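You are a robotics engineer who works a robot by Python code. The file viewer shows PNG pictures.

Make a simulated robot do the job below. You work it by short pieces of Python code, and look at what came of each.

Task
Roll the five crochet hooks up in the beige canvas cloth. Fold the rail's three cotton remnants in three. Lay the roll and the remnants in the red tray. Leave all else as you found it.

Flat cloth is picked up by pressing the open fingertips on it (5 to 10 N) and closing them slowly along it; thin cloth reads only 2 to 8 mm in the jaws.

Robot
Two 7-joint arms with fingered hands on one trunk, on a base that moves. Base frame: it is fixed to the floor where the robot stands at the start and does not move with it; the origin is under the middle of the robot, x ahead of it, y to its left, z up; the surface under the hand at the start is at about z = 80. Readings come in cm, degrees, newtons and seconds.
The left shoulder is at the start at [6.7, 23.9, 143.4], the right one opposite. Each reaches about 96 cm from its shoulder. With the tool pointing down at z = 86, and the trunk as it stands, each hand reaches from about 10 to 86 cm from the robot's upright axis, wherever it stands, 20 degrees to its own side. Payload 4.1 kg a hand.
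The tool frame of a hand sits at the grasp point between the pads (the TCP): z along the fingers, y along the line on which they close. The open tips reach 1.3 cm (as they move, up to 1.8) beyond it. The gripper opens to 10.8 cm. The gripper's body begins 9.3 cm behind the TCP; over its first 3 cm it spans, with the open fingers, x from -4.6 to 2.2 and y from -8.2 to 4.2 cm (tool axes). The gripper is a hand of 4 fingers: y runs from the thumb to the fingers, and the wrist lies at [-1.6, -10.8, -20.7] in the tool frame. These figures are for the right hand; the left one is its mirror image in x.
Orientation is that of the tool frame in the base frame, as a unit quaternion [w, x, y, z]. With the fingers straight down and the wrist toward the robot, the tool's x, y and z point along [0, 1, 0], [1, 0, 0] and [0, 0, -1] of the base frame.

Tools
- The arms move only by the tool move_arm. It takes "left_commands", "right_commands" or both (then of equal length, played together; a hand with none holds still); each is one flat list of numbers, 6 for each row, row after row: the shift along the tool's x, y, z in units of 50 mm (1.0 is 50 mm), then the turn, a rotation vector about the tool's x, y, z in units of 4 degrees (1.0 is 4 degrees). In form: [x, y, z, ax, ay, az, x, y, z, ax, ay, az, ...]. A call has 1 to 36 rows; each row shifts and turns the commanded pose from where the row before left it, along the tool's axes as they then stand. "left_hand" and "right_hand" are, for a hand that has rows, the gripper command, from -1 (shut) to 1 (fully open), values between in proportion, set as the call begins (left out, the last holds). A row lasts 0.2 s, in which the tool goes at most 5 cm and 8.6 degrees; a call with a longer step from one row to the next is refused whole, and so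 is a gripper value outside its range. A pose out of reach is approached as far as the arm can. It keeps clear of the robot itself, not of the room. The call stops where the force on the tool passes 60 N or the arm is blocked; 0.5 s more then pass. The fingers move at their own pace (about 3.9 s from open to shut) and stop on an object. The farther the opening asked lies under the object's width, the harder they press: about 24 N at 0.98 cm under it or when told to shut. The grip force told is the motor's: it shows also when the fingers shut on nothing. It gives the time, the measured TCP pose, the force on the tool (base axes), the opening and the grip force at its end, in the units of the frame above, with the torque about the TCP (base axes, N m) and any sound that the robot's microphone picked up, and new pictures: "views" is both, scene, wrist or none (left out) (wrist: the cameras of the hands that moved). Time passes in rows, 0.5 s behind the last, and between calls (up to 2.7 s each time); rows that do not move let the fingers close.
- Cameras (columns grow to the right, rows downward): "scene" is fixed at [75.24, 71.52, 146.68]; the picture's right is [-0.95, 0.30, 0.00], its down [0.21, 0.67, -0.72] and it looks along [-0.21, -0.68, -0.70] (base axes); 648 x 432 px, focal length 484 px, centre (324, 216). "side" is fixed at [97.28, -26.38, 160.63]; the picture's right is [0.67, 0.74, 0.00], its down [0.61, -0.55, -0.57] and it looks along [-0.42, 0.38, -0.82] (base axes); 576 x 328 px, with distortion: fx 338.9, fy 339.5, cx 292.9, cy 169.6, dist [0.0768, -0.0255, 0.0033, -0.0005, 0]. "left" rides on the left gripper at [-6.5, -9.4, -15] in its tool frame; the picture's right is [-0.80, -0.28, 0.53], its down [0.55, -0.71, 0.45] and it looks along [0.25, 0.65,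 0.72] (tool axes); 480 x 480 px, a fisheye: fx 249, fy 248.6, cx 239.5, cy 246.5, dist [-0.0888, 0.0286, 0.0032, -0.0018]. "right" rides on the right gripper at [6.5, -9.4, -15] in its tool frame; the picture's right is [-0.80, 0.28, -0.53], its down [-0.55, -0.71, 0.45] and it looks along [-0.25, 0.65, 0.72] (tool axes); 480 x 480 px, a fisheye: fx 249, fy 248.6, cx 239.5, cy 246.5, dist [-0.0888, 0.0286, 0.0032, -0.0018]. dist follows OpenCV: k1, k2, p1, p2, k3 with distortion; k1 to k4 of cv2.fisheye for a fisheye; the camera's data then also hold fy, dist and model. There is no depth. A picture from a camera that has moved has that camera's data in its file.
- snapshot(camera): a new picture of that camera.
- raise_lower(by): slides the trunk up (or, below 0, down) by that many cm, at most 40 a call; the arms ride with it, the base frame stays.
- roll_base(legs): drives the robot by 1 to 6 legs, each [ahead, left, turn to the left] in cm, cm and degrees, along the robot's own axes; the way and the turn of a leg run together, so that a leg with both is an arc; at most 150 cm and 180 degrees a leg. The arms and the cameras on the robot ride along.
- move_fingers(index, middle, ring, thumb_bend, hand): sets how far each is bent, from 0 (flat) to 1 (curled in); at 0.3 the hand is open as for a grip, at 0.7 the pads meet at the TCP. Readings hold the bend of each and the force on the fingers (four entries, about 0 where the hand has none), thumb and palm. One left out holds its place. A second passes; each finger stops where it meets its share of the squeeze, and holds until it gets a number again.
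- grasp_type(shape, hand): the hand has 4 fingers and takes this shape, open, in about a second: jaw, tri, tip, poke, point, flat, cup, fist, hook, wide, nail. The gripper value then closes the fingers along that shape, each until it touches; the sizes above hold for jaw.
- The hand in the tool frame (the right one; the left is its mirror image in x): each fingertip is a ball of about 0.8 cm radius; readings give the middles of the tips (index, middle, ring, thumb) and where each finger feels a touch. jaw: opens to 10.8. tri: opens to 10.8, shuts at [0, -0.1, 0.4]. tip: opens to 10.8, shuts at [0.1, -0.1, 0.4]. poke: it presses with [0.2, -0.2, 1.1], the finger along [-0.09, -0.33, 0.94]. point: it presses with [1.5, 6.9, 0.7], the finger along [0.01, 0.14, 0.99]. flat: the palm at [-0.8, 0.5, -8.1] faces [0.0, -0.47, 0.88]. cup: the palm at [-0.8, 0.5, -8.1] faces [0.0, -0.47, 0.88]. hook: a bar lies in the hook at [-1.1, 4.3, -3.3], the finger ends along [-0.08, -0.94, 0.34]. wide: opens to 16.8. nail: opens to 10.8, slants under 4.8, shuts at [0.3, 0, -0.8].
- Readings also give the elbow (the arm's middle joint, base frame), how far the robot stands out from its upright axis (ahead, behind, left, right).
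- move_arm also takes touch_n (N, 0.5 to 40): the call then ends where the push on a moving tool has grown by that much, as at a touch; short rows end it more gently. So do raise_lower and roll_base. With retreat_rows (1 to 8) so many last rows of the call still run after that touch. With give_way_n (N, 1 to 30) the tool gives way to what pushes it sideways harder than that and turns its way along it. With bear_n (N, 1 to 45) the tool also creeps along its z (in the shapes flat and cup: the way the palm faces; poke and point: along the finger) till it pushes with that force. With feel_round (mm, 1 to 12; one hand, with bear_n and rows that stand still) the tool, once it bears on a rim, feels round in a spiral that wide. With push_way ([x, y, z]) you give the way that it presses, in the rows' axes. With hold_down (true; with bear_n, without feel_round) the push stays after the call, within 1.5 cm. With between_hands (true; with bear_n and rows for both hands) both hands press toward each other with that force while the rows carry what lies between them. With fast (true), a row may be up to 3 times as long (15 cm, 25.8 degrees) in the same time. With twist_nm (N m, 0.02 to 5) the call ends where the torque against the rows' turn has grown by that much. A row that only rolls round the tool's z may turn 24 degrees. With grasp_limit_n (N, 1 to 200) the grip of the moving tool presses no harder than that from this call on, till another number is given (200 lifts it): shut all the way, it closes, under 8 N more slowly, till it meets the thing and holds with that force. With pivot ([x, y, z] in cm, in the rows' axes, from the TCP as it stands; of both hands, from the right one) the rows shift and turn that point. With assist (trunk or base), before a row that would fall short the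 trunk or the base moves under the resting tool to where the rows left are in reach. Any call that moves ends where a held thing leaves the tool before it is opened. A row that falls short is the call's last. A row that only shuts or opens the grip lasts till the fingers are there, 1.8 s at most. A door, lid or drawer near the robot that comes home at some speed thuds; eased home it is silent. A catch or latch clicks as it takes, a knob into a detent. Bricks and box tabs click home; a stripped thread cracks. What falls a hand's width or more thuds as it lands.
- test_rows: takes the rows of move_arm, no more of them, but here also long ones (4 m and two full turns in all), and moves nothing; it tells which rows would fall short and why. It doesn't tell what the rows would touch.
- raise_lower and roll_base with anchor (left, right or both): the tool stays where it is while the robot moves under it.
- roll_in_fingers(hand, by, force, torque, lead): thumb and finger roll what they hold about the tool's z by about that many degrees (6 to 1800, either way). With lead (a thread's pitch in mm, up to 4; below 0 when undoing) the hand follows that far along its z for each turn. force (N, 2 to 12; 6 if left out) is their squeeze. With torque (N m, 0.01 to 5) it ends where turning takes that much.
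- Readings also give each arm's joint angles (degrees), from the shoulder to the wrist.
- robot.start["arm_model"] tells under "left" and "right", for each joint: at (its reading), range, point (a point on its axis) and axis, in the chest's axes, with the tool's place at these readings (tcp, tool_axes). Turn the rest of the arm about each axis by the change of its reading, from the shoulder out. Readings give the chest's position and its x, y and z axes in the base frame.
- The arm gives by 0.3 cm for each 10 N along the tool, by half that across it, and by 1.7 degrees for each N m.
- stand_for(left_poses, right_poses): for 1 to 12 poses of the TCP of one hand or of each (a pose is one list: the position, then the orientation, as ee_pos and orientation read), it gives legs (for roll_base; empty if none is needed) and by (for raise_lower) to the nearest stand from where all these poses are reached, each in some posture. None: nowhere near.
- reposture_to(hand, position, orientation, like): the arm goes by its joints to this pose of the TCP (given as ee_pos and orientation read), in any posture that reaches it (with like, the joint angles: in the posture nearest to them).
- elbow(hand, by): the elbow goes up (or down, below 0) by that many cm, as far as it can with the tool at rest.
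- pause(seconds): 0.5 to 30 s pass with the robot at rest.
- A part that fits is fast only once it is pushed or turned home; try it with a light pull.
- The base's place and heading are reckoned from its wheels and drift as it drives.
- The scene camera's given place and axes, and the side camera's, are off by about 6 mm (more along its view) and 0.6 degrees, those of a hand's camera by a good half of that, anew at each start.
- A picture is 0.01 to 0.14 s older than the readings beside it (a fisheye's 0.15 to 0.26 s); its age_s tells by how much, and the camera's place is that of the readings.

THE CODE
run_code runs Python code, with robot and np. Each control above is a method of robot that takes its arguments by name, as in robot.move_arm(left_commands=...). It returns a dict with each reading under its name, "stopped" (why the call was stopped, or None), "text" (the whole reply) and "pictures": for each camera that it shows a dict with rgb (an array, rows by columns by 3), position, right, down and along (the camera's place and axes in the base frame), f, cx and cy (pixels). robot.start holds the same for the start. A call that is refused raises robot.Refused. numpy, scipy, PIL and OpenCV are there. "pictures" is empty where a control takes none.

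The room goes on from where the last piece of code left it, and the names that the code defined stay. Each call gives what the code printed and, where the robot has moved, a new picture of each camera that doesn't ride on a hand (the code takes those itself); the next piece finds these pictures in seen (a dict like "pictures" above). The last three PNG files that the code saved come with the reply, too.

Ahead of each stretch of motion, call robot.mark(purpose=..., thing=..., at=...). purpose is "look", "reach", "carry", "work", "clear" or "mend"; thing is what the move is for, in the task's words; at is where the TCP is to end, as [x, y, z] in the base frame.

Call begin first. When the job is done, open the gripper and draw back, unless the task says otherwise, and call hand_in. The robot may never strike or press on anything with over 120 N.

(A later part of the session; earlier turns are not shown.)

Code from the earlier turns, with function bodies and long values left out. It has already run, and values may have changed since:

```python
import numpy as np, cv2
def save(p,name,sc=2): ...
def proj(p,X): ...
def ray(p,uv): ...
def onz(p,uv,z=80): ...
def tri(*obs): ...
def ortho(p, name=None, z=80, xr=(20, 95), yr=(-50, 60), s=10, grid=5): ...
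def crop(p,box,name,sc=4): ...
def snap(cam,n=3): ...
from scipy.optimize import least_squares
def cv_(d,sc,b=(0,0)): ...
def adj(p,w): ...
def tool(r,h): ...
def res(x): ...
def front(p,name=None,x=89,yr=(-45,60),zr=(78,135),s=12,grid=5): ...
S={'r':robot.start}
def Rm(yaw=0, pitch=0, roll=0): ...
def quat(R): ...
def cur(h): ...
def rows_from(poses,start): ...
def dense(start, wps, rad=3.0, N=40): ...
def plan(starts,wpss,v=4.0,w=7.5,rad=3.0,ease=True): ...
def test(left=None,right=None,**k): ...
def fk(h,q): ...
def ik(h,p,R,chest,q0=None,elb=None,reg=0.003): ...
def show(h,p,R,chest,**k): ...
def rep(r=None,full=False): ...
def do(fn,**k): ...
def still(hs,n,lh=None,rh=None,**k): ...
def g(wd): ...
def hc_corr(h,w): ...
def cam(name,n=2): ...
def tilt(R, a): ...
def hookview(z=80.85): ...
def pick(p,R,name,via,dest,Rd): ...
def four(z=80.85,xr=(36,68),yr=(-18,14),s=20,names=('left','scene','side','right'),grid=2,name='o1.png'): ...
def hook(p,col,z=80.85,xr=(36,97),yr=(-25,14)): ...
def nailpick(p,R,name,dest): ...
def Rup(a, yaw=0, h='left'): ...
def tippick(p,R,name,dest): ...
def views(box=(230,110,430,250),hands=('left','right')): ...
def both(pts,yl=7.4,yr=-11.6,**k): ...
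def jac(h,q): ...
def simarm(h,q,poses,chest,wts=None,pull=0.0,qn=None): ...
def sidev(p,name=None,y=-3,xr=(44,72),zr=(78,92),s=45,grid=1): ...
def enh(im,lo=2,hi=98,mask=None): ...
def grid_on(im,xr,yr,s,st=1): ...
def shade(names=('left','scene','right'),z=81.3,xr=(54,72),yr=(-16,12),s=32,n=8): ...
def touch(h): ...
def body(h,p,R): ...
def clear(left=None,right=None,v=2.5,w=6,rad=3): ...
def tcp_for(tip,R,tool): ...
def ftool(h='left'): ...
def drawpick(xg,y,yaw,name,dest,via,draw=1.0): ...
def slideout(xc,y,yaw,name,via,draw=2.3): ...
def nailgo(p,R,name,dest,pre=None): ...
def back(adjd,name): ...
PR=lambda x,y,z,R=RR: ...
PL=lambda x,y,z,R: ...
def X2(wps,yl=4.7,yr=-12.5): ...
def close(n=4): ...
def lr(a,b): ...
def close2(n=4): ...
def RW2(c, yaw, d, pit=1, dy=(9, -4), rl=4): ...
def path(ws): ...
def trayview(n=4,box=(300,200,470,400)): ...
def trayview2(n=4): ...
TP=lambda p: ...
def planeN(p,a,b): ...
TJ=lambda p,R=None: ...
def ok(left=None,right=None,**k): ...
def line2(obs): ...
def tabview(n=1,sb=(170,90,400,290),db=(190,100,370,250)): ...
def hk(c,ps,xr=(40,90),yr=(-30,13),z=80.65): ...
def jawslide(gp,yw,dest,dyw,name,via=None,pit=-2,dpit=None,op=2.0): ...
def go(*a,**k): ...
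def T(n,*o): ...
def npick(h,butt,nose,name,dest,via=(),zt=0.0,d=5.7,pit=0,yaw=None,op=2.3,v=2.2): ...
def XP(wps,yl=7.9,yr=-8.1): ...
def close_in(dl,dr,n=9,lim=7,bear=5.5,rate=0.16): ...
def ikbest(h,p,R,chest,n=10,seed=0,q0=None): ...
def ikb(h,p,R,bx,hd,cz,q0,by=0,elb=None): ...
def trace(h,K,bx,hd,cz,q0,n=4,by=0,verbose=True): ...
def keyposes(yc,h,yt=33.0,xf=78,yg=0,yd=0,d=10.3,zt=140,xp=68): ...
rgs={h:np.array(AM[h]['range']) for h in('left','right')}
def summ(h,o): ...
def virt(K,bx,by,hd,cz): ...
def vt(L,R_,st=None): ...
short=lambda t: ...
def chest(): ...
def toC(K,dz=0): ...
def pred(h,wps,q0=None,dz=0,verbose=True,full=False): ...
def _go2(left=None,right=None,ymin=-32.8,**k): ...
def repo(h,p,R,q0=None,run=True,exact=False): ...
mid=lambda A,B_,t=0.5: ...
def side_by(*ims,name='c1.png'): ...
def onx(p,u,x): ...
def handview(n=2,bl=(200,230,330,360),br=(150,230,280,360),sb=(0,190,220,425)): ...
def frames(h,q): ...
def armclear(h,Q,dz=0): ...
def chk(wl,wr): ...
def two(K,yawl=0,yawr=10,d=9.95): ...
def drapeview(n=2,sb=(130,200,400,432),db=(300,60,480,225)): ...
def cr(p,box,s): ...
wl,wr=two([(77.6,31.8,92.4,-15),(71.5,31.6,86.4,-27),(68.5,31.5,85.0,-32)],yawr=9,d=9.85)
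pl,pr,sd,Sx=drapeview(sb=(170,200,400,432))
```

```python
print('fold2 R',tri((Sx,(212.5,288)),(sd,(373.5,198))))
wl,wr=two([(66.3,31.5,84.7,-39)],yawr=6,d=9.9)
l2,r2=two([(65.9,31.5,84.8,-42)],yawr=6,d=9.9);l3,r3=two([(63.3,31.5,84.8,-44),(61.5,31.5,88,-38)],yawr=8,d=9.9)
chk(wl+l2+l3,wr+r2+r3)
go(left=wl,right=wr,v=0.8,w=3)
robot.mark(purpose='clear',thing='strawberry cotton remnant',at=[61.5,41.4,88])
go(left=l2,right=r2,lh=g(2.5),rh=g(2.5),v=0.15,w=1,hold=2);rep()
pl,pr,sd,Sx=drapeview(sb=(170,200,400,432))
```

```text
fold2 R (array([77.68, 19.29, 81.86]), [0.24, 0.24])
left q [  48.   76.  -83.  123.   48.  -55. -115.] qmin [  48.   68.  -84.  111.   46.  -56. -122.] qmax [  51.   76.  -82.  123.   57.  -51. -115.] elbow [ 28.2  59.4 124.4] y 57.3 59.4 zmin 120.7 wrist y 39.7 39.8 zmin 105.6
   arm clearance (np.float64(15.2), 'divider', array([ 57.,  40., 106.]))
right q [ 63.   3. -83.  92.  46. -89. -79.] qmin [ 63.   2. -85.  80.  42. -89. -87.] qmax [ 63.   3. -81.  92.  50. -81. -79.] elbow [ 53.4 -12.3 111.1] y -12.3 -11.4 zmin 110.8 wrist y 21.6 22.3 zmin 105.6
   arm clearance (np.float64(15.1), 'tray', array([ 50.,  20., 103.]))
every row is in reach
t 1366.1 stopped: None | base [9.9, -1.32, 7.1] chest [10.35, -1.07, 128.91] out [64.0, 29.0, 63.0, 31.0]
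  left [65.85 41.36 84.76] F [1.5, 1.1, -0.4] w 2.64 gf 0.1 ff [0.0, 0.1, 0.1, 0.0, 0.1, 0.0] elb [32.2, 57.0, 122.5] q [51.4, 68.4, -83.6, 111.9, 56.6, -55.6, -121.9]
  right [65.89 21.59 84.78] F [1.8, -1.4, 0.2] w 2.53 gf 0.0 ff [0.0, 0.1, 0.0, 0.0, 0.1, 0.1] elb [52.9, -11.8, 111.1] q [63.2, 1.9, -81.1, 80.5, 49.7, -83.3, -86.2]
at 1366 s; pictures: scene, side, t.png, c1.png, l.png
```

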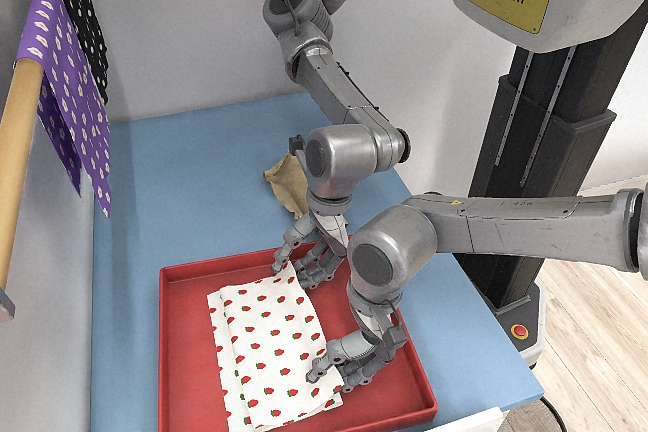

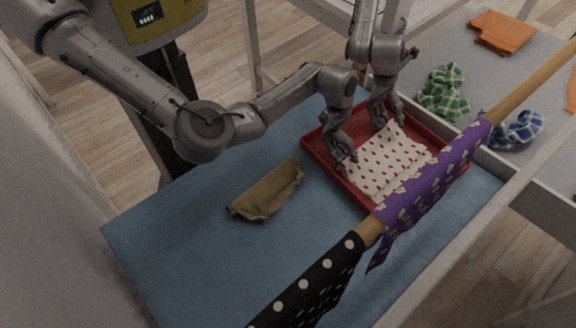

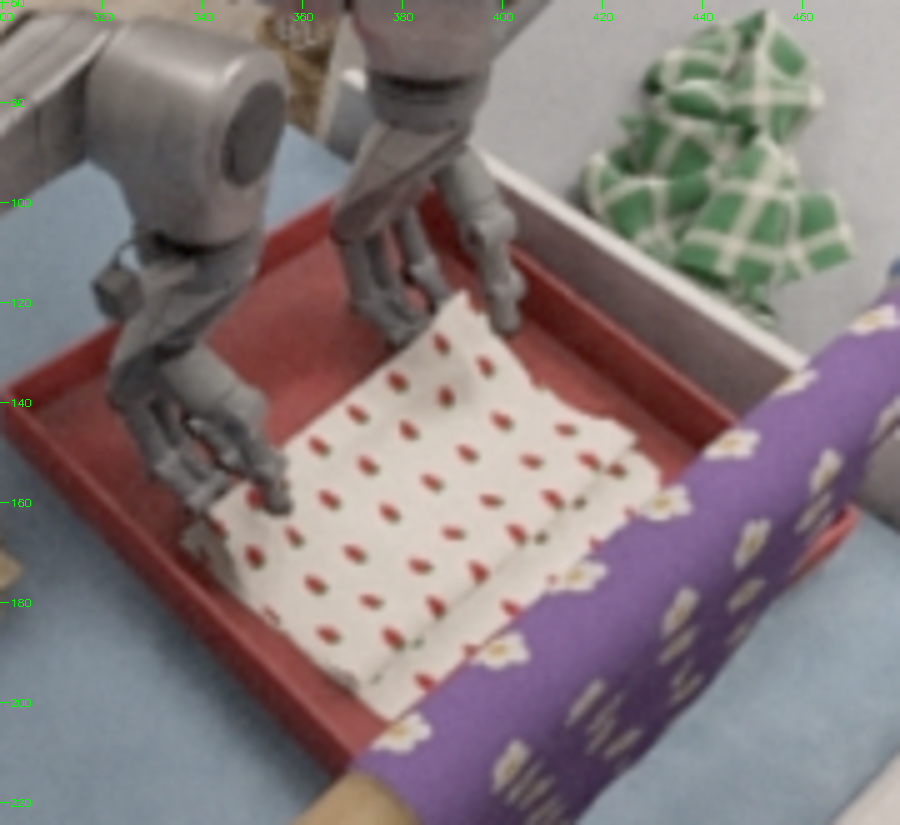

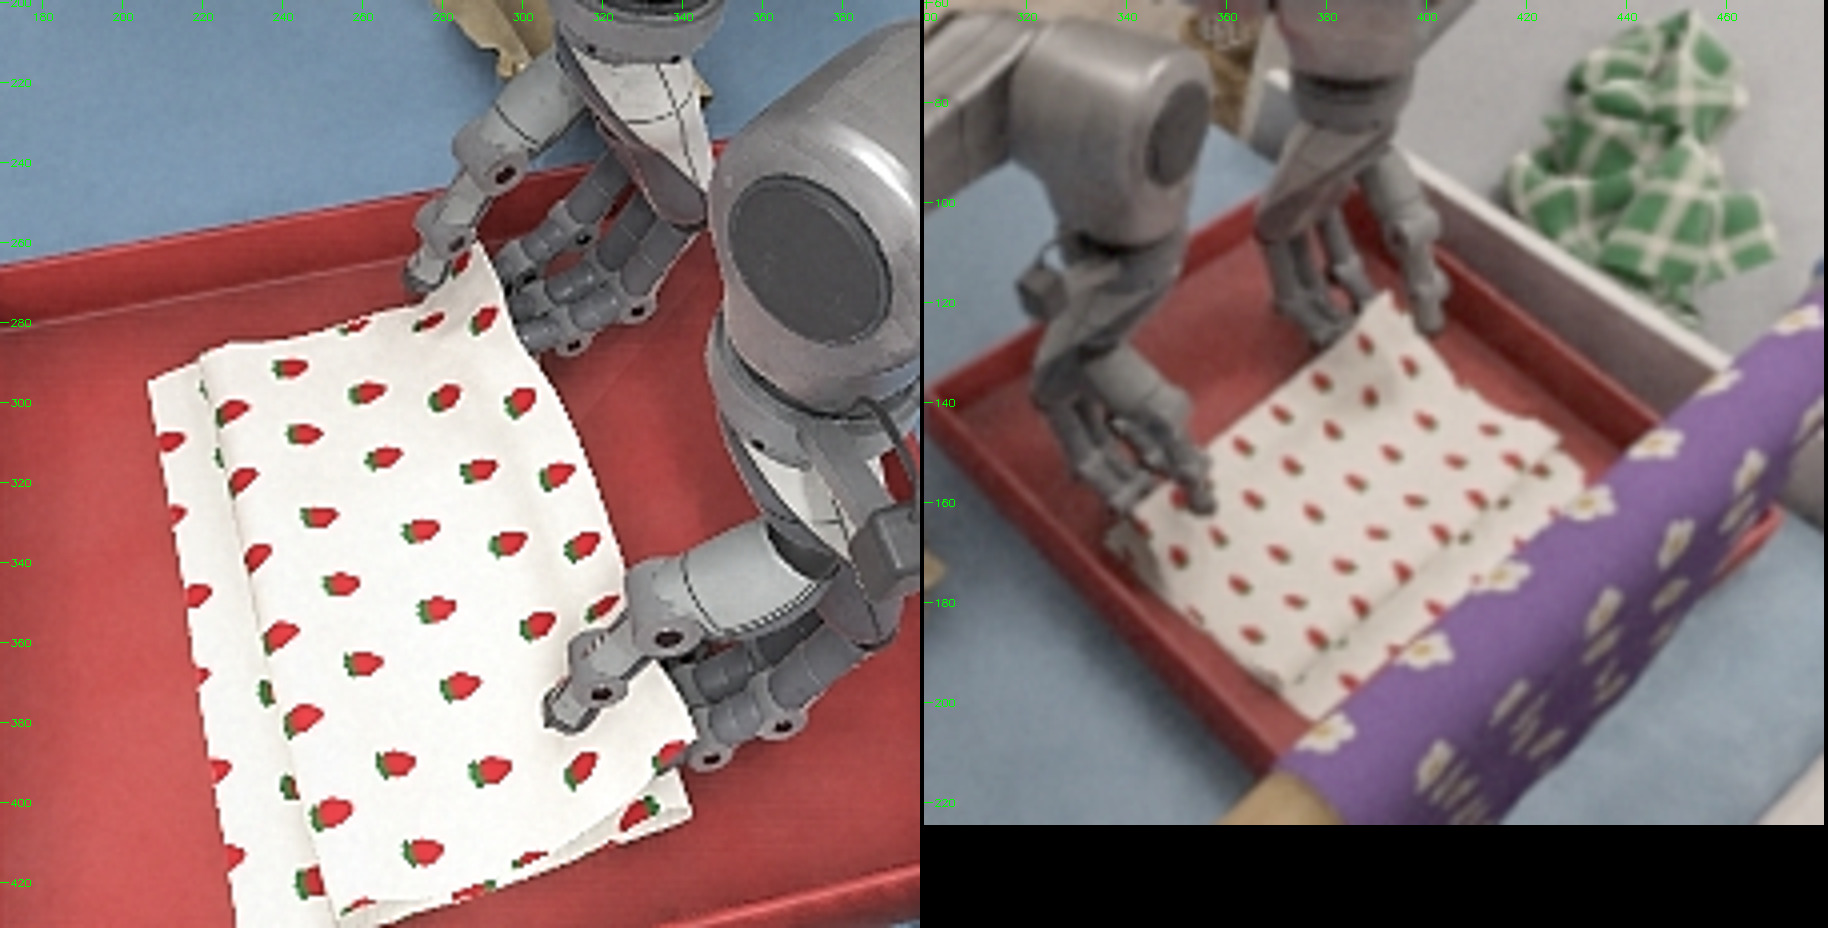

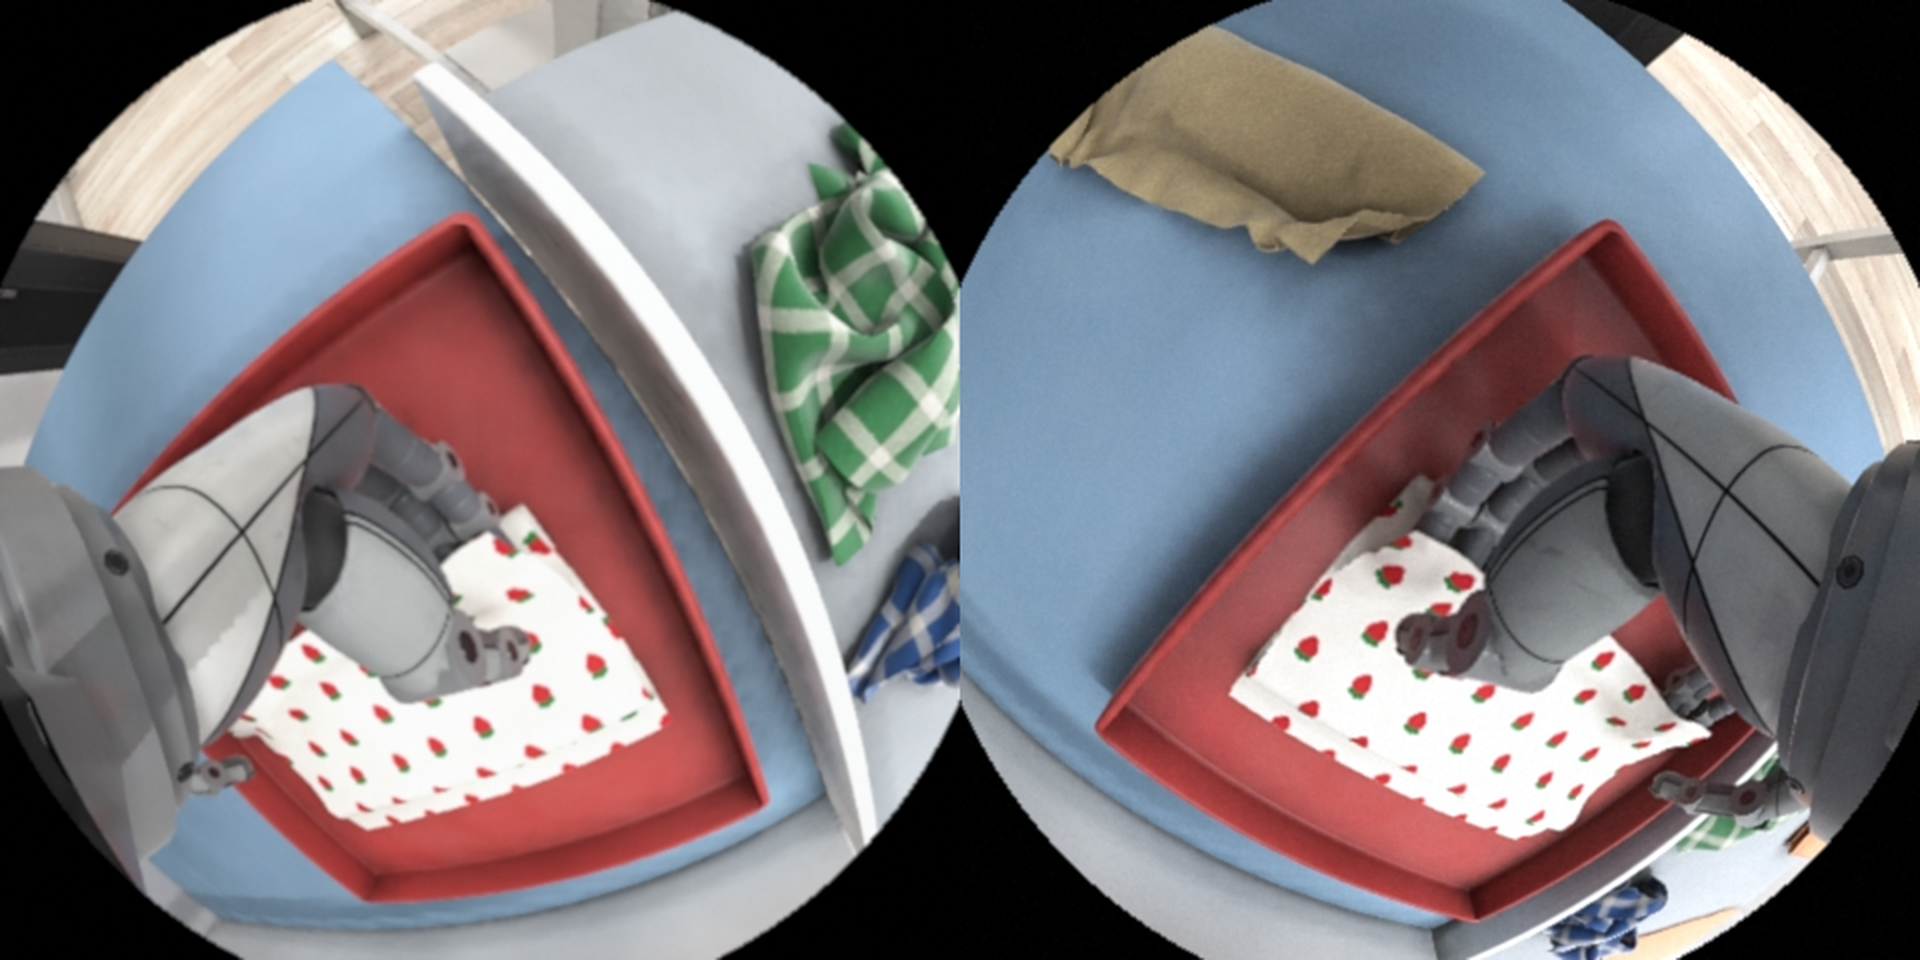

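```python
l3,r3=two([(62.6,31.5,84.7,-44),(61.5,31.3,88.5,-36)],yawr=8,d=9.9)
go(left=l3,right=r3,v=1.3,w=4,rad=1);rep()
pl,pr,sd,Sx=drapeview(sb=(170,200,400,432))
def P2(yc,d=10.0,xg=88.4,a=35,yl=0,yr=0):
    return two([(68,yc+8,98,5),(78,yc,101,a),(xg,yc,100.7,a),(xg,yc,103,a)],yawl=yl,yawr=yr,d=d)
wl,wr=P2(6.2)
l2,r2=two([(82,6.2,105,34),(76,6.2,113,32),(73.5,6.2,126,30),(73,6.2,142,26),(72.5,6.2,154,24),(76,20,140,18),(82,32.5,124,10),(72,32.5,119,8),(63.5,32.2,108.5,1),(78,31.8,94,-15),(66.5,31.5,86,-39)],yawr=6,d=10)
for cz in (128.9,134):
    st=(9.9,-1.32,7.1,cz);print(cz,short(vt(wl+l2,wr+r2,st)))
    for h,w in(('left',wl),('right',wr)):
        Q,E,Wr=pred(h,w,dz=cz-128.9,full=True);print('    ',armclear(h,Q[len(Q)//3:],dz=cz-128.9))
```

```text
t 1368.1 stopped: None | base [9.9, -1.32, 7.1] chest [10.32, -1.07, 128.91] out [60.0, 29.0, 66.0, 31.0]
  left [61.55 41.21 88.48] F [2.1, 0.6, -0.4] w 2.64 gf 0.0 ff [0.1, 0.1, 0.0, 0.0, 0.0, 0.1] elb [27.4, 59.3, 124.4] q [46.4, 76.3, -82.1, 124.3, 43.8, -54.8, -112.8]
  right [61.46 21.4  88.45] F [2.4, -0.9, -0.4] w 2.53 gf 0.0 ff [0.0, 0.1, 0.1, 0.0, 0.0, 0.0] elb [53.3, -12.6, 111.3] q [63.5, 3.3, -83.6, 93.5, 44.1, -90.5, -77.9]
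128.9 every row is in reach
left q [ 48.  28. -73.  73. -46. -51. -65.] qmin [  36.   27.  -82.   71.  -49.  -69. -110.] qmax [ 48.  76. -73. 129.  40. -50. -63.] elbow [ 42.9  38.3 107. ] y 37.9 59.6 zmin 104.3 wrist y 14.6 38.4 zmin 97.8
     (np.float64(3.3), 'tray', array([58., 17., 92.]))
right q [  70.   31. -111.   82.  -18.  -82.  -46.] qmin [  63.    5. -112.   80.  -21. -103.  -76.] qmax [ 70.  32. -85. 114.  42. -81. -45.] elbow [ 58.1 -29.2 118.7] y -30.3 -13.3 zmin 111.3 wrist y -2.2 20.7 zmin 97.8
     (np.float64(2.8), 'wall', array([ 56., -32., 114.]))
134 every row is in reach
left q [ 45.  24. -72.  64. -55. -47. -58.] qmin [  32.   23.  -82.   61.  -58.  -64. -110.] qmax [ 45.  75. -72. 126.  39. -47. -55.] elbow [ 41.9  36.2 109.8] y 35.7 59.5 zmin 107.0 wrist y 14.6 38.4 zmin 97.8
     (np.float64(3.6), 'tray', array([58., 18., 92.]))
right q [  66.   27. -113.   74.  -20.  -80.  -42.] qmin [  60.    5. -114.   72.  -23.  -99.  -76.] qmax [ 66.  28. -85. 109.  42. -79. -41.] elbow [ 57.  -27.5 120.5] y -29.0 -13.3 zmin 116.0 wrist y -2.2 20.7 zmin 97.8
     (np.float64(4.1), 'wall', array([ 54., -31., 116.]))
at 1368 s; pictures: scene, side, t.png, c1.png, l.png
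```

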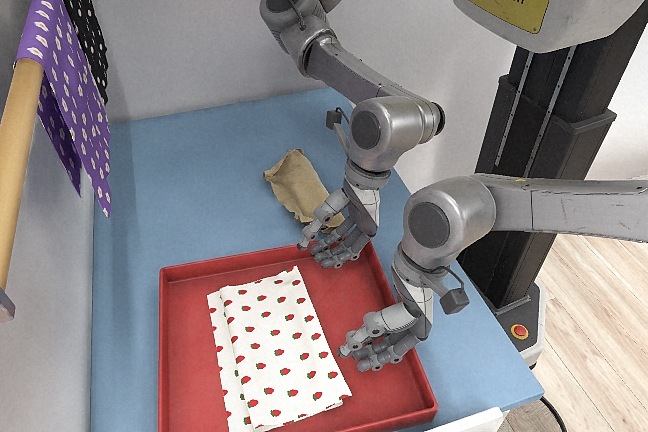

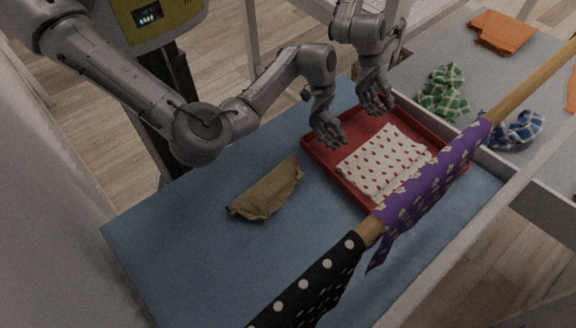

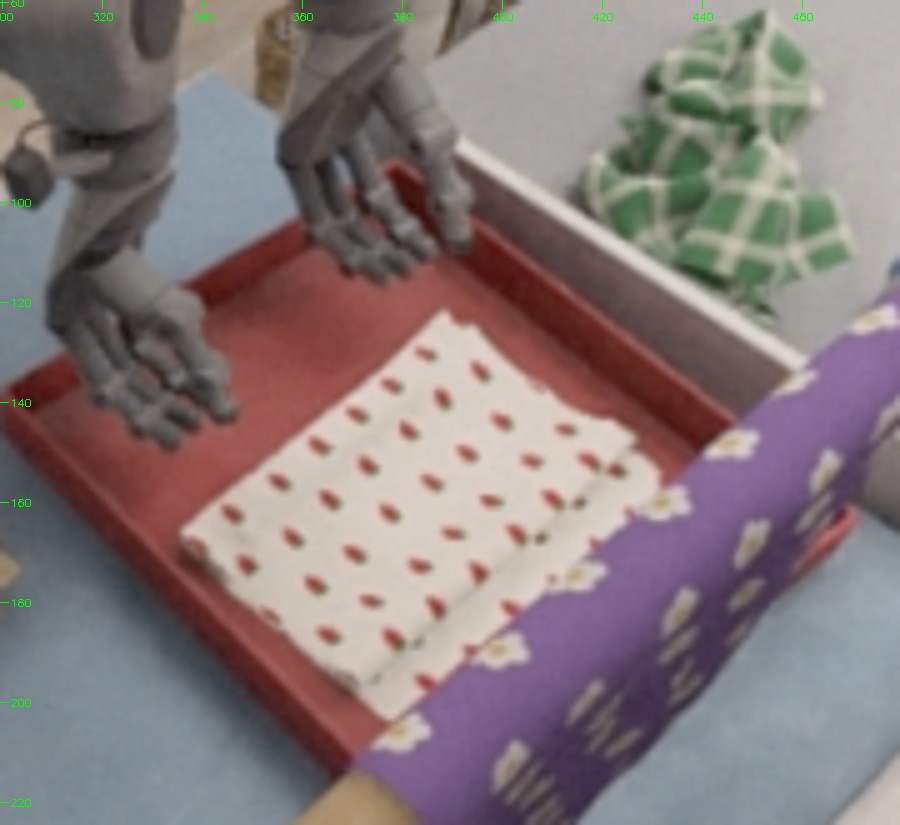

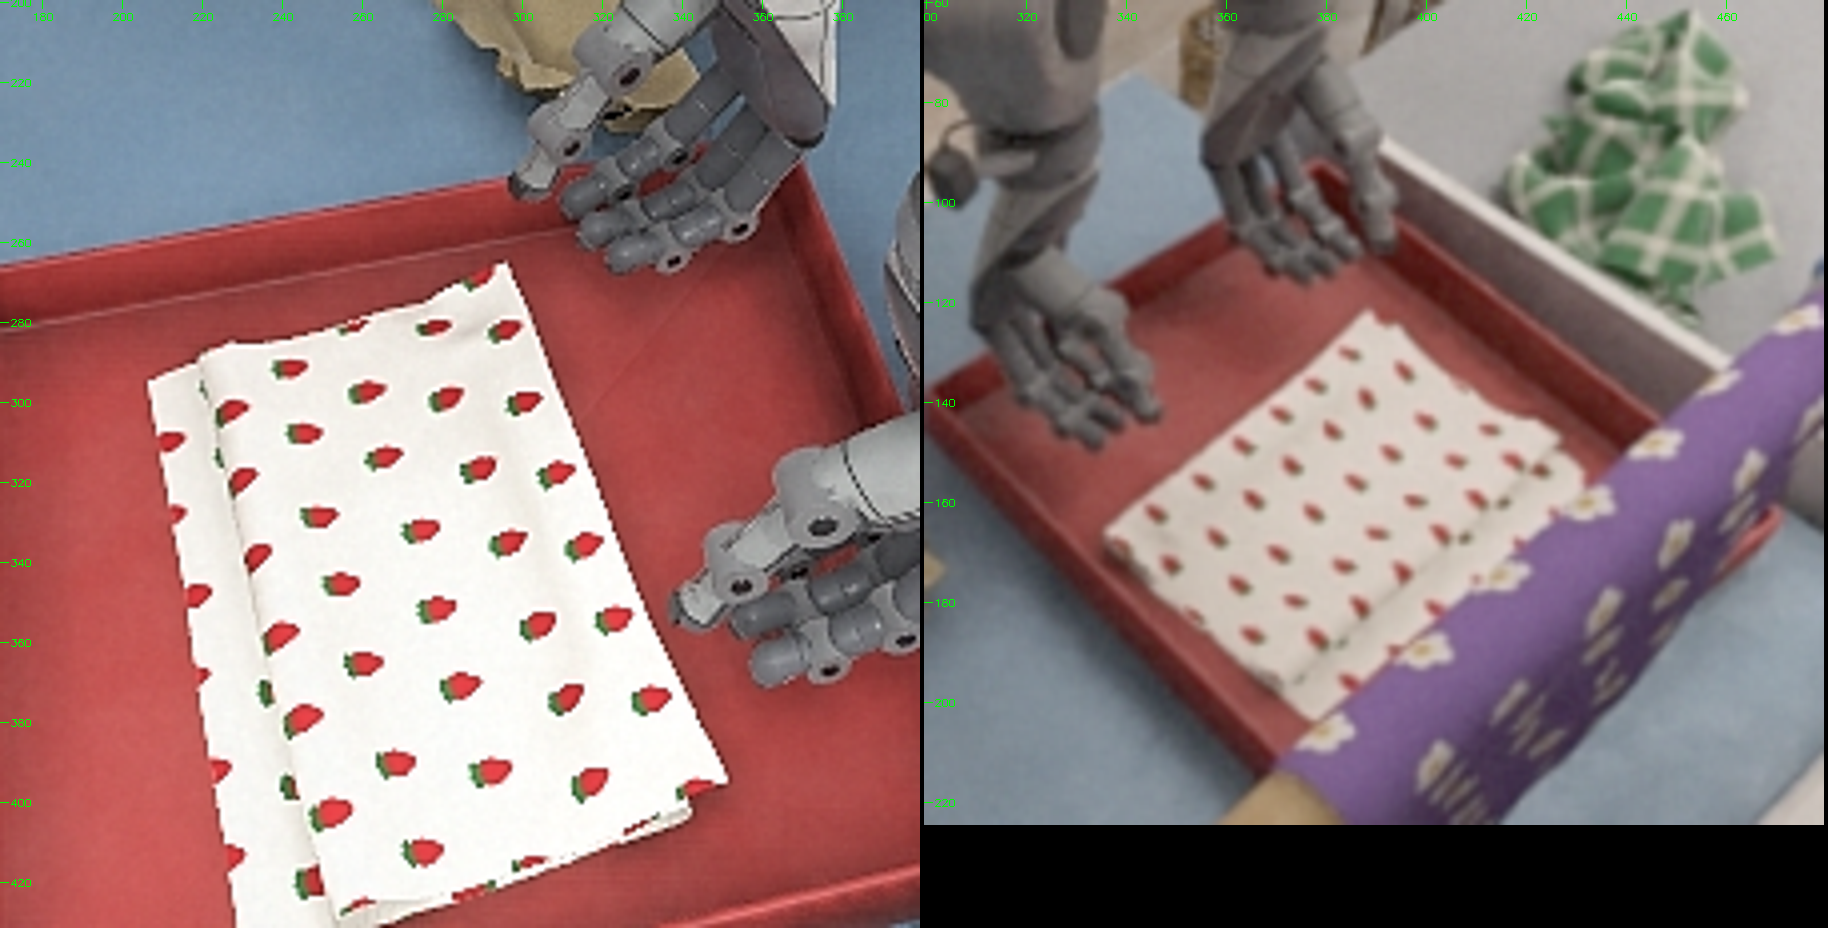

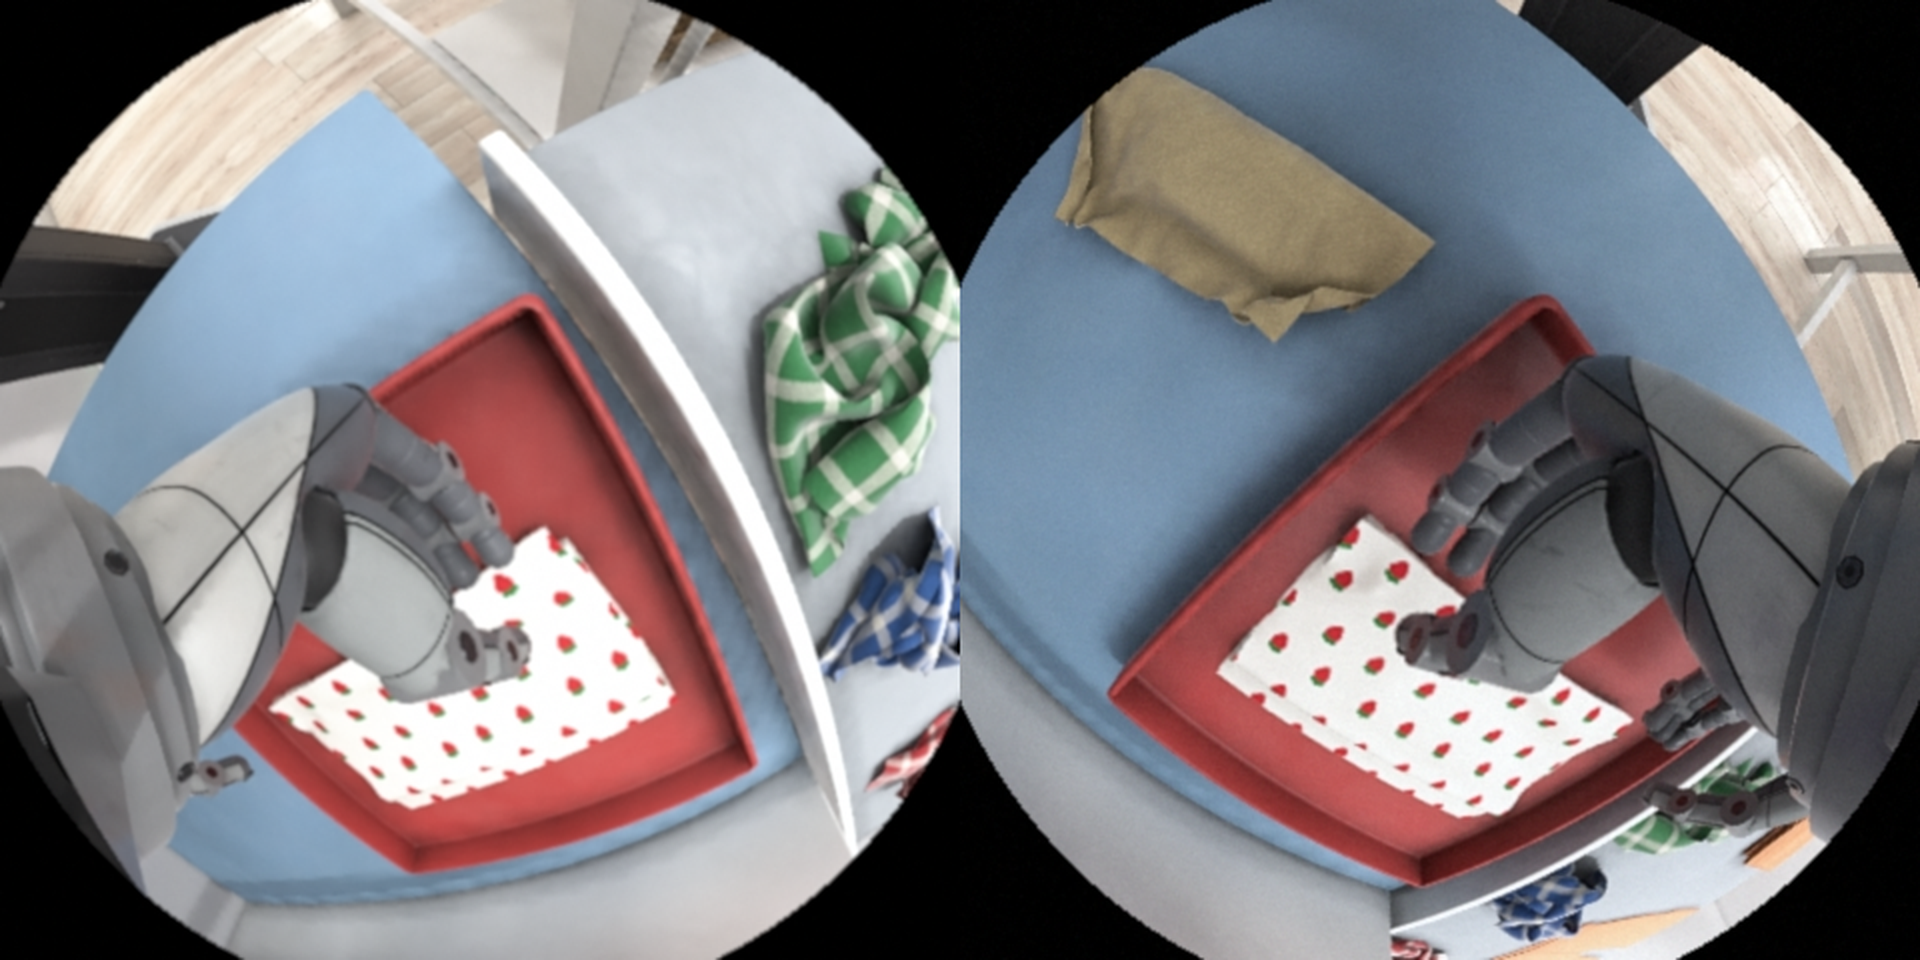

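```python
def swivel(h,q,dze):
    q=np.array(q,float);a0,B0,p0=fk(h,q);rg=rgs[h]
    for t in np.linspace(0,1,7)[1:]:
        qq=q.copy()
        def f(x):
            a,B_,p=fk(h,x);return np.r_[a-a0,(B_.inv()*B0).as_rotvec(degrees=True)*0.5,0.3*(p[3][2]-p0[3][2]-dze*t),(x-qq)*0.002]
        q=least_squares(f,np.clip(qq,rg[:,0]+2.1,rg[:,1]-2.1),bounds=(rg[:,0]+2,rg[:,1]-2)).x
    return q
qr=np.array(S['r']['right_joint angles'],float)
for dz in (0,5):
  for dze in (0,-8,-14):
    print('--- trunk',dz,'elbow',dze)
    wl,wr=P2(6.2)
    q1=pred('right',wr[:1],dz=dz,verbose=False);q1=swivel('right',q1,dze)
    Q,E,Wr=pred('right',wr[1:],q0=q1,dz=dz,full=True);print('    ',armclear('right',Q,dz=dz))
    l2,r2=two([(82,6.2,105,34),(76,8,113,34),(74,13,126,34),(73.5,20,141,30),(73,26,153,26),(77,31,140,18),(82,32.5,124,10),(72,32.5,119,8),(63.5,32.2,108.5,1),(78,31.8,94,-15),(66.5,31.5,86,-39)],yawr=4,d=10)
    Q,E,Wr=pred('right',r2,q0=Q[-1],dz=dz,full=True)
```

```text
--- trunk 0 elbow 0
right q [  70.   31. -111.   82.  -18.  -82.  -46.] qmin [  64.   25. -112.   80.  -21. -103.  -59.] qmax [  70.   32. -102.  114.    2.  -81.  -45.] elbow [ 58.1 -29.2 118.7] y -30.3 -26.3 zmin 113.9 wrist y -2.2 5.2 zmin 97.8
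     (np.float64(2.8), 'wall', array([ 56., -32., 114.]))
right q [ 68.   3. -86.  81.  52. -80. -80.] qmin [  68.    3. -112.   77.  -20. -108.  -85.] qmax [110.  38. -71. 124.  52. -78. -46.] elbow [ 54.4 -11.1 113.8] y -32.6 -9.0 zmin 113.8 wrist y -3.5 22.6 zmin 100.4
--- trunk 0 elbow -8
right q [ 58.  32. -92.  80. -29. -76. -59.] qmin [  49.   23.  -94.   78.  -34. -102.  -76.] qmax [ 58.  32. -88. 112. -11. -75. -57.] elbow [ 54.9 -31.5 112.4] y -33.3 -28.2 zmin 106.0 wrist y -2.2 5.2 zmin 97.8
     (np.float64(0.7), 'wall', array([ 51., -34., 107.]))
right q [ 56.  -1. -72.  79.  38. -91. -91.] qmin [  56.   -1.  -93.   75.  -31. -113. -100.] qmax [ 99.  38. -57. 122.  38. -77. -60.] elbow [ 50.2 -11.  107.3] y -35.5 -9.4 zmin 107.3 wrist y -3.5 22.6 zmin 100.4
--- trunk 0 elbow -14
right q [ 48.  29. -76.  78. -39. -69. -69.] qmin [ 37.  19. -78.  76. -43. -99. -91.] qmax [ 48.  30. -75. 109. -21. -69. -67.] elbow [ 51.5 -31.8 107.1] y -33.9 -27.8 zmin 99.9 wrist y -2.2 5.2 zmin 97.8
     (np.float64(0.7), 'wall', array([ 48., -34., 104.]))
right q [  47.   -8.  -61.   76.   24.  -96. -102.] qmin [  44.   -8.  -76.   72.  -39. -114. -114.] qmax [ 92.  34. -46. 119.  24. -70. -70.] elbow [ 45.4  -9.2 103.2] y -35.9 -7.6 zmin 103.2 wrist y -3.5 22.6 zmin 100.4
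--- trunk 5 elbow 0
right q [  66.   27. -113.   74.  -20.  -80.  -42.] qmin [  60.   23. -114.   72.  -23.  -99.  -57.] qmax [  66.   28. -105.  108.   -2.  -79.  -41.] elbow [ 57.1 -27.6 120.4] y -29.0 -26.0 zmin 116.3 wrist y -2.2 5.2 zmin 97.8
     (np.float64(4.1), 'wall', array([ 55., -31., 116.]))
right q [ 64.   0. -89.  74.  49. -76. -82.] qmin [  64.    0. -113.   71.  -23. -109.  -83.] qmax [105.  36. -73. 122.  49. -73. -42.] elbow [ 52.6 -10.4 116.2] y -31.7 -9.3 zmin 116.2 wrist y -3.5 22.6 zmin 100.4
--- trunk 5 elbow -8
right q [ 54.  28. -92.  71. -34. -73. -55.] qmin [ 44.  22. -94.  69. -38. -97. -75.] qmax [ 54.  29. -89. 105. -15. -72. -53.] elbow [ 53.5 -30.  114.4] y -32.3 -28.3 zmin 108.4 wrist y -2.2 5.2 zmin 97.8
     (np.float64(1.7), 'wall', array([ 49., -33., 109.]))
right q [ 52.  -4. -74.  72.  34. -85. -94.] qmin [  52.   -4.  -93.   67.  -35. -113. -101.] qmax [ 92.  36. -58. 119.  34. -74. -56.] elbow [ 48.  -10.3 110.2] y -35.0 -10.1 zmin 110.2 wrist y -3.5 22.6 zmin 100.4
--- trunk 5 elbow -14
right q [ 44.  25. -74.  69. -46. -65. -64.] qmin [ 31.  17. -76.  67. -49. -91. -91.] qmax [ 44.  26. -74. 102. -27. -64. -63.] elbow [ 49.5 -30.1 109.2] y -32.7 -27.8 zmin 102.4 wrist y -2.2 5.2 zmin 97.8
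     (np.float64(1.9), 'wall', array([ 45., -33., 105.]))
right q [  42.  -10.  -60.   68.   18.  -90. -106.] qmin [  39.  -10.  -74.   64.  -46. -113. -118.] qmax [ 84.  31. -46. 116.  18. -66. -66.] elbow [ 42.8  -8.3 106.5] y -35.2 -7.3 zmin 106.5 wrist y -3.5 22.6 zmin 100.4
at 1368 s; pictures: none, as the robot has not moved
```

```python
for dz in (0,5):
  for dze in (5,9):
    print('--- trunk',dz,'elbow',dze)
    wl,wr=two([(70,16,98,5),(79,6.2,101,35),(88.4,6.2,100.7,35),(88.4,6.2,103,35)],yawr=0,d=10)
    q1=swivel('right',qr,dze);print(q1.round(0))
    Q,E,Wr=pred('right',wr,q0=q1,dz=dz,full=True);print('    ',armclear('right',Q[len(Q)//3:],dz=dz))
    l2,r2=two([(82,6.5,105,34),(77,9,113,34),(75,14,126,34),(74,20,141,30),(73,26,153,26),(77,31,140,18),(82,32.5,124,10),(72,32.5,119,8),(63.5,32.2,108.5,1),(78,31.8,94,-15),(66.5,31.5,86,-39)],yawr=4,d=10)
    Q,E,Wr=pred('right',r2,q0=Q[-1],dz=dz,full=True)
```

```text
--- trunk 0 elbow 5
[ 72.   5. -91.  95.  52. -83. -71.]
right q [  77.   29. -122.   84.  -11.  -84.  -38.] qmin [  72.    6. -123.   82.  -13.  -99.  -69.] qmax [ 77.  29. -92. 112.  49. -83. -37.] elbow [ 59.3 -26.7 122.3] y -27.3 -12.3 zmin 116.4 wrist y -2.2 20.9 zmin 97.8
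     (np.float64(5.5), 'wall', array([ 58., -30., 119.]))
right q [ 76.   4. -95.  82.  60. -73. -75.] qmin [  76.    4. -122.   79.  -14. -105.  -76.] qmax [119.  36. -81. 124.  60. -72. -38.] elbow [ 55.9 -10.1 118.2] y -29.1 -7.8 zmin 118.2 wrist y -3.2 22.6 zmin 100.4
--- trunk 0 elbow 9
[ 79.   5. -98.  95.  57. -76. -66.]
right q [  82.   27. -131.   85.   -5.  -85.  -30.] qmin [  79.    6. -131.   83.   -6. -100.  -64.] qmax [ 82.  27. -98. 113.  54. -77. -30.] elbow [ 60.  -24.1 125.1] y -24.4 -11.0 zmin 120.5 wrist y -2.2 20.9 zmin 97.8
     (np.float64(6.3), 'roll', array([61., -8., 94.]))
right q [  82.    3. -102.   83.   66.  -66.  -71.] qmin [  82.    3. -131.   79.   -8. -103.  -71.] qmax [126.  35. -90. 124.  66. -66. -31.] elbow [ 56.5  -8.8 121.7] y -26.0 -6.3 zmin 121.7 wrist y -3.2 22.6 zmin 100.4
--- trunk 5 elbow 5
[ 72.   5. -91.  95.  52. -83. -71.]
right q [  72.   25. -124.   76.  -12.  -82.  -34.] qmin [  69.    6. -125.   73.  -14.  -97.  -69.] qmax [ 72.  25. -93. 106.  49. -82. -34.] elbow [ 58.4 -25.2 123.6] y -26.1 -12.2 zmin 121.3 wrist y -2.2 20.9 zmin 97.8
     (np.float64(5.9), 'roll', array([61., -8., 94.]))
right q [ 71.   1. -97.  76.  57. -69. -77.] qmin [  71.    1. -124.   72.  -15. -105.  -77.] qmax [114.  33. -82. 122.  57. -68. -35.] elbow [ 54.2  -9.4 119.9] y -28.0 -7.9 zmin 119.9 wrist y -3.2 22.6 zmin 100.4
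--- trunk 5 elbow 9
[ 79.   5. -98.  95.  57. -76. -66.]
right q [  77.   23. -133.   77.   -6.  -83.  -28.] qmin [  75.    6. -133.   75.   -7.  -98.  -64.] qmax [ 79.  23. -99. 107.  54. -77. -27.] elbow [ 59.2 -22.8 126. ] y -23.3 -11.0 zmin 124.2 wrist y -2.2 20.9 zmin 97.8
     (np.float64(6.6), 'roll', array([63., -8., 95.]))
right q [  77.    0. -104.   76.   62.  -64.  -73.] qmin [  77.    0. -133.   73.   -9. -105.  -73.] qmax [121.  33. -91. 123.  62. -64. -28.] elbow [ 55.   -8.1 122.9] y -24.9 -6.2 zmin 122.9 wrist y -3.2 22.6 zmin 100.4
at 1368 s; pictures: none, as the robot has not moved
```

```python
robot.mark(purpose='reach',thing='purple flowered cotton remnant on the rail',at=[88.4,16.2,103])
do('elbow',hand='right',by=8.0);rep()
wl,wr=two([(70,18,98,3),(79,6.2,101,35)],yawr=0,d=10)
chk(wl,wr)
go(left=wl,right=wr,v=2.8,w=6,rad=6,ymin=-28);rep(full=True)
pl=cam('left',3);pr=cam('right',3);Sx=cam('scene',3);save(np.hstack([pl['rgb'],pr['rgb']]),'l.png',2)
```

```text
t 1369.0 stopped: None | base [9.9, -1.32, 7.1] chest [10.3, -1.03, 128.93] out [59.0, 29.0, 66.0, 31.0]
  left [61.52 41.24 88.5 ] F [1.7, 1.3, -0.6] w 2.64 gf 0.1 ff [0.0, 0.0, 0.1, 0.0, 0.1, 0.1] elb [27.4, 59.3, 124.4] q [46.4, 76.4, -82.1, 124.4, 43.8, -54.8, -112.8]
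  right [61.45 21.46 88.53] F [2.4, -1.4, -1.7] w 2.53 gf 0.1 ff [0.1, 0.0, 0.0, 0.0, 0.0, 0.0] elb [56.2, -11.1, 118.6] q [76.2, 5.0, -95.1, 95.1, 54.3, -79.2, -67.9]
left q [ 38.  32. -72.  89. -51. -59. -71.] qmin [  36.   32.  -82.   89.  -51.  -63. -110.] qmax [ 46.  76. -72. 127.  40. -55. -71.] elbow [ 37.2  41.6 103.4] y 41.6 59.6 zmin 103.4 wrist y 14.6 38.7 zmin 98.0
   arm clearance (np.float64(3.2), 'tray', array([56., 17., 92.]))
right q [  77.   27. -128.   97.  -10. -100.  -34.] qmin [  76.    6. -128.   97.  -10. -100.  -66.] qmax [ 79.  27. -96. 111.  52. -80. -34.] elbow [ 59.3 -25.8 121.8] y -25.8 -11.4 zmin 118.9 wrist y -2.2 21.0 zmin 98.0
   arm clearance (np.float64(6.1), 'roll', array([56., -8., 94.]))
every row is in reach
t 1372.7 stopped: None | base [9.9, -1.33, 7.1] chest [10.41, -1.31, 128.85] out [74.0, 29.0, 47.0, 40.0]
  left [ 79.07  16.13 100.96] F [4.4, 0.9, -1.9] w 2.64 gf 0.0 ff [0.0, 0.0, 0.0, 0.0, 0.0, 0.0] elb [36.7, 41.5, 103.2] q [37.3, 32.2, -71.3, 89.5, -51.0, -58.3, -72.1]
     tips [[80.52, 16.97, 99.58], [80.55, 15.12, 99.46], [80.22, 13.35, 99.16], [78.07, 16.07, 102.88]] tool [[-0.85, 1.96, 0.4], [1.0, 2.08, 0.36], [2.77, 2.15, -0.09], [0.07, -2.15, 0.28]] [0.61, 0.6, 0.61, 0.6]
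  right [ 79.12  -3.91 100.76] F [-0.3, -0.5, -0.5] w 2.53 gf 0.2 ff [0.0, 0.1, 0.1, 0.1, 0.1, 0.0] elb [58.6, -27.9, 120.0] q [73.3, 29.3, -122.9, 97.3, -13.7, -99.0, -39.3]
     tips [[80.59, -4.72, 99.35], [80.63, -2.88, 99.31], [80.31, -1.14, 99.06], [78.11, -3.71, 102.63]] tool [[0.82, 1.99, 0.41], [-1.02, 2.05, 0.42], [-2.76, 2.08, 0.02], [-0.2, -2.11, 0.23]] [0.61, 0.61, 0.61, 0.6]
at 1373 s; pictures: scene, side, l.png
```

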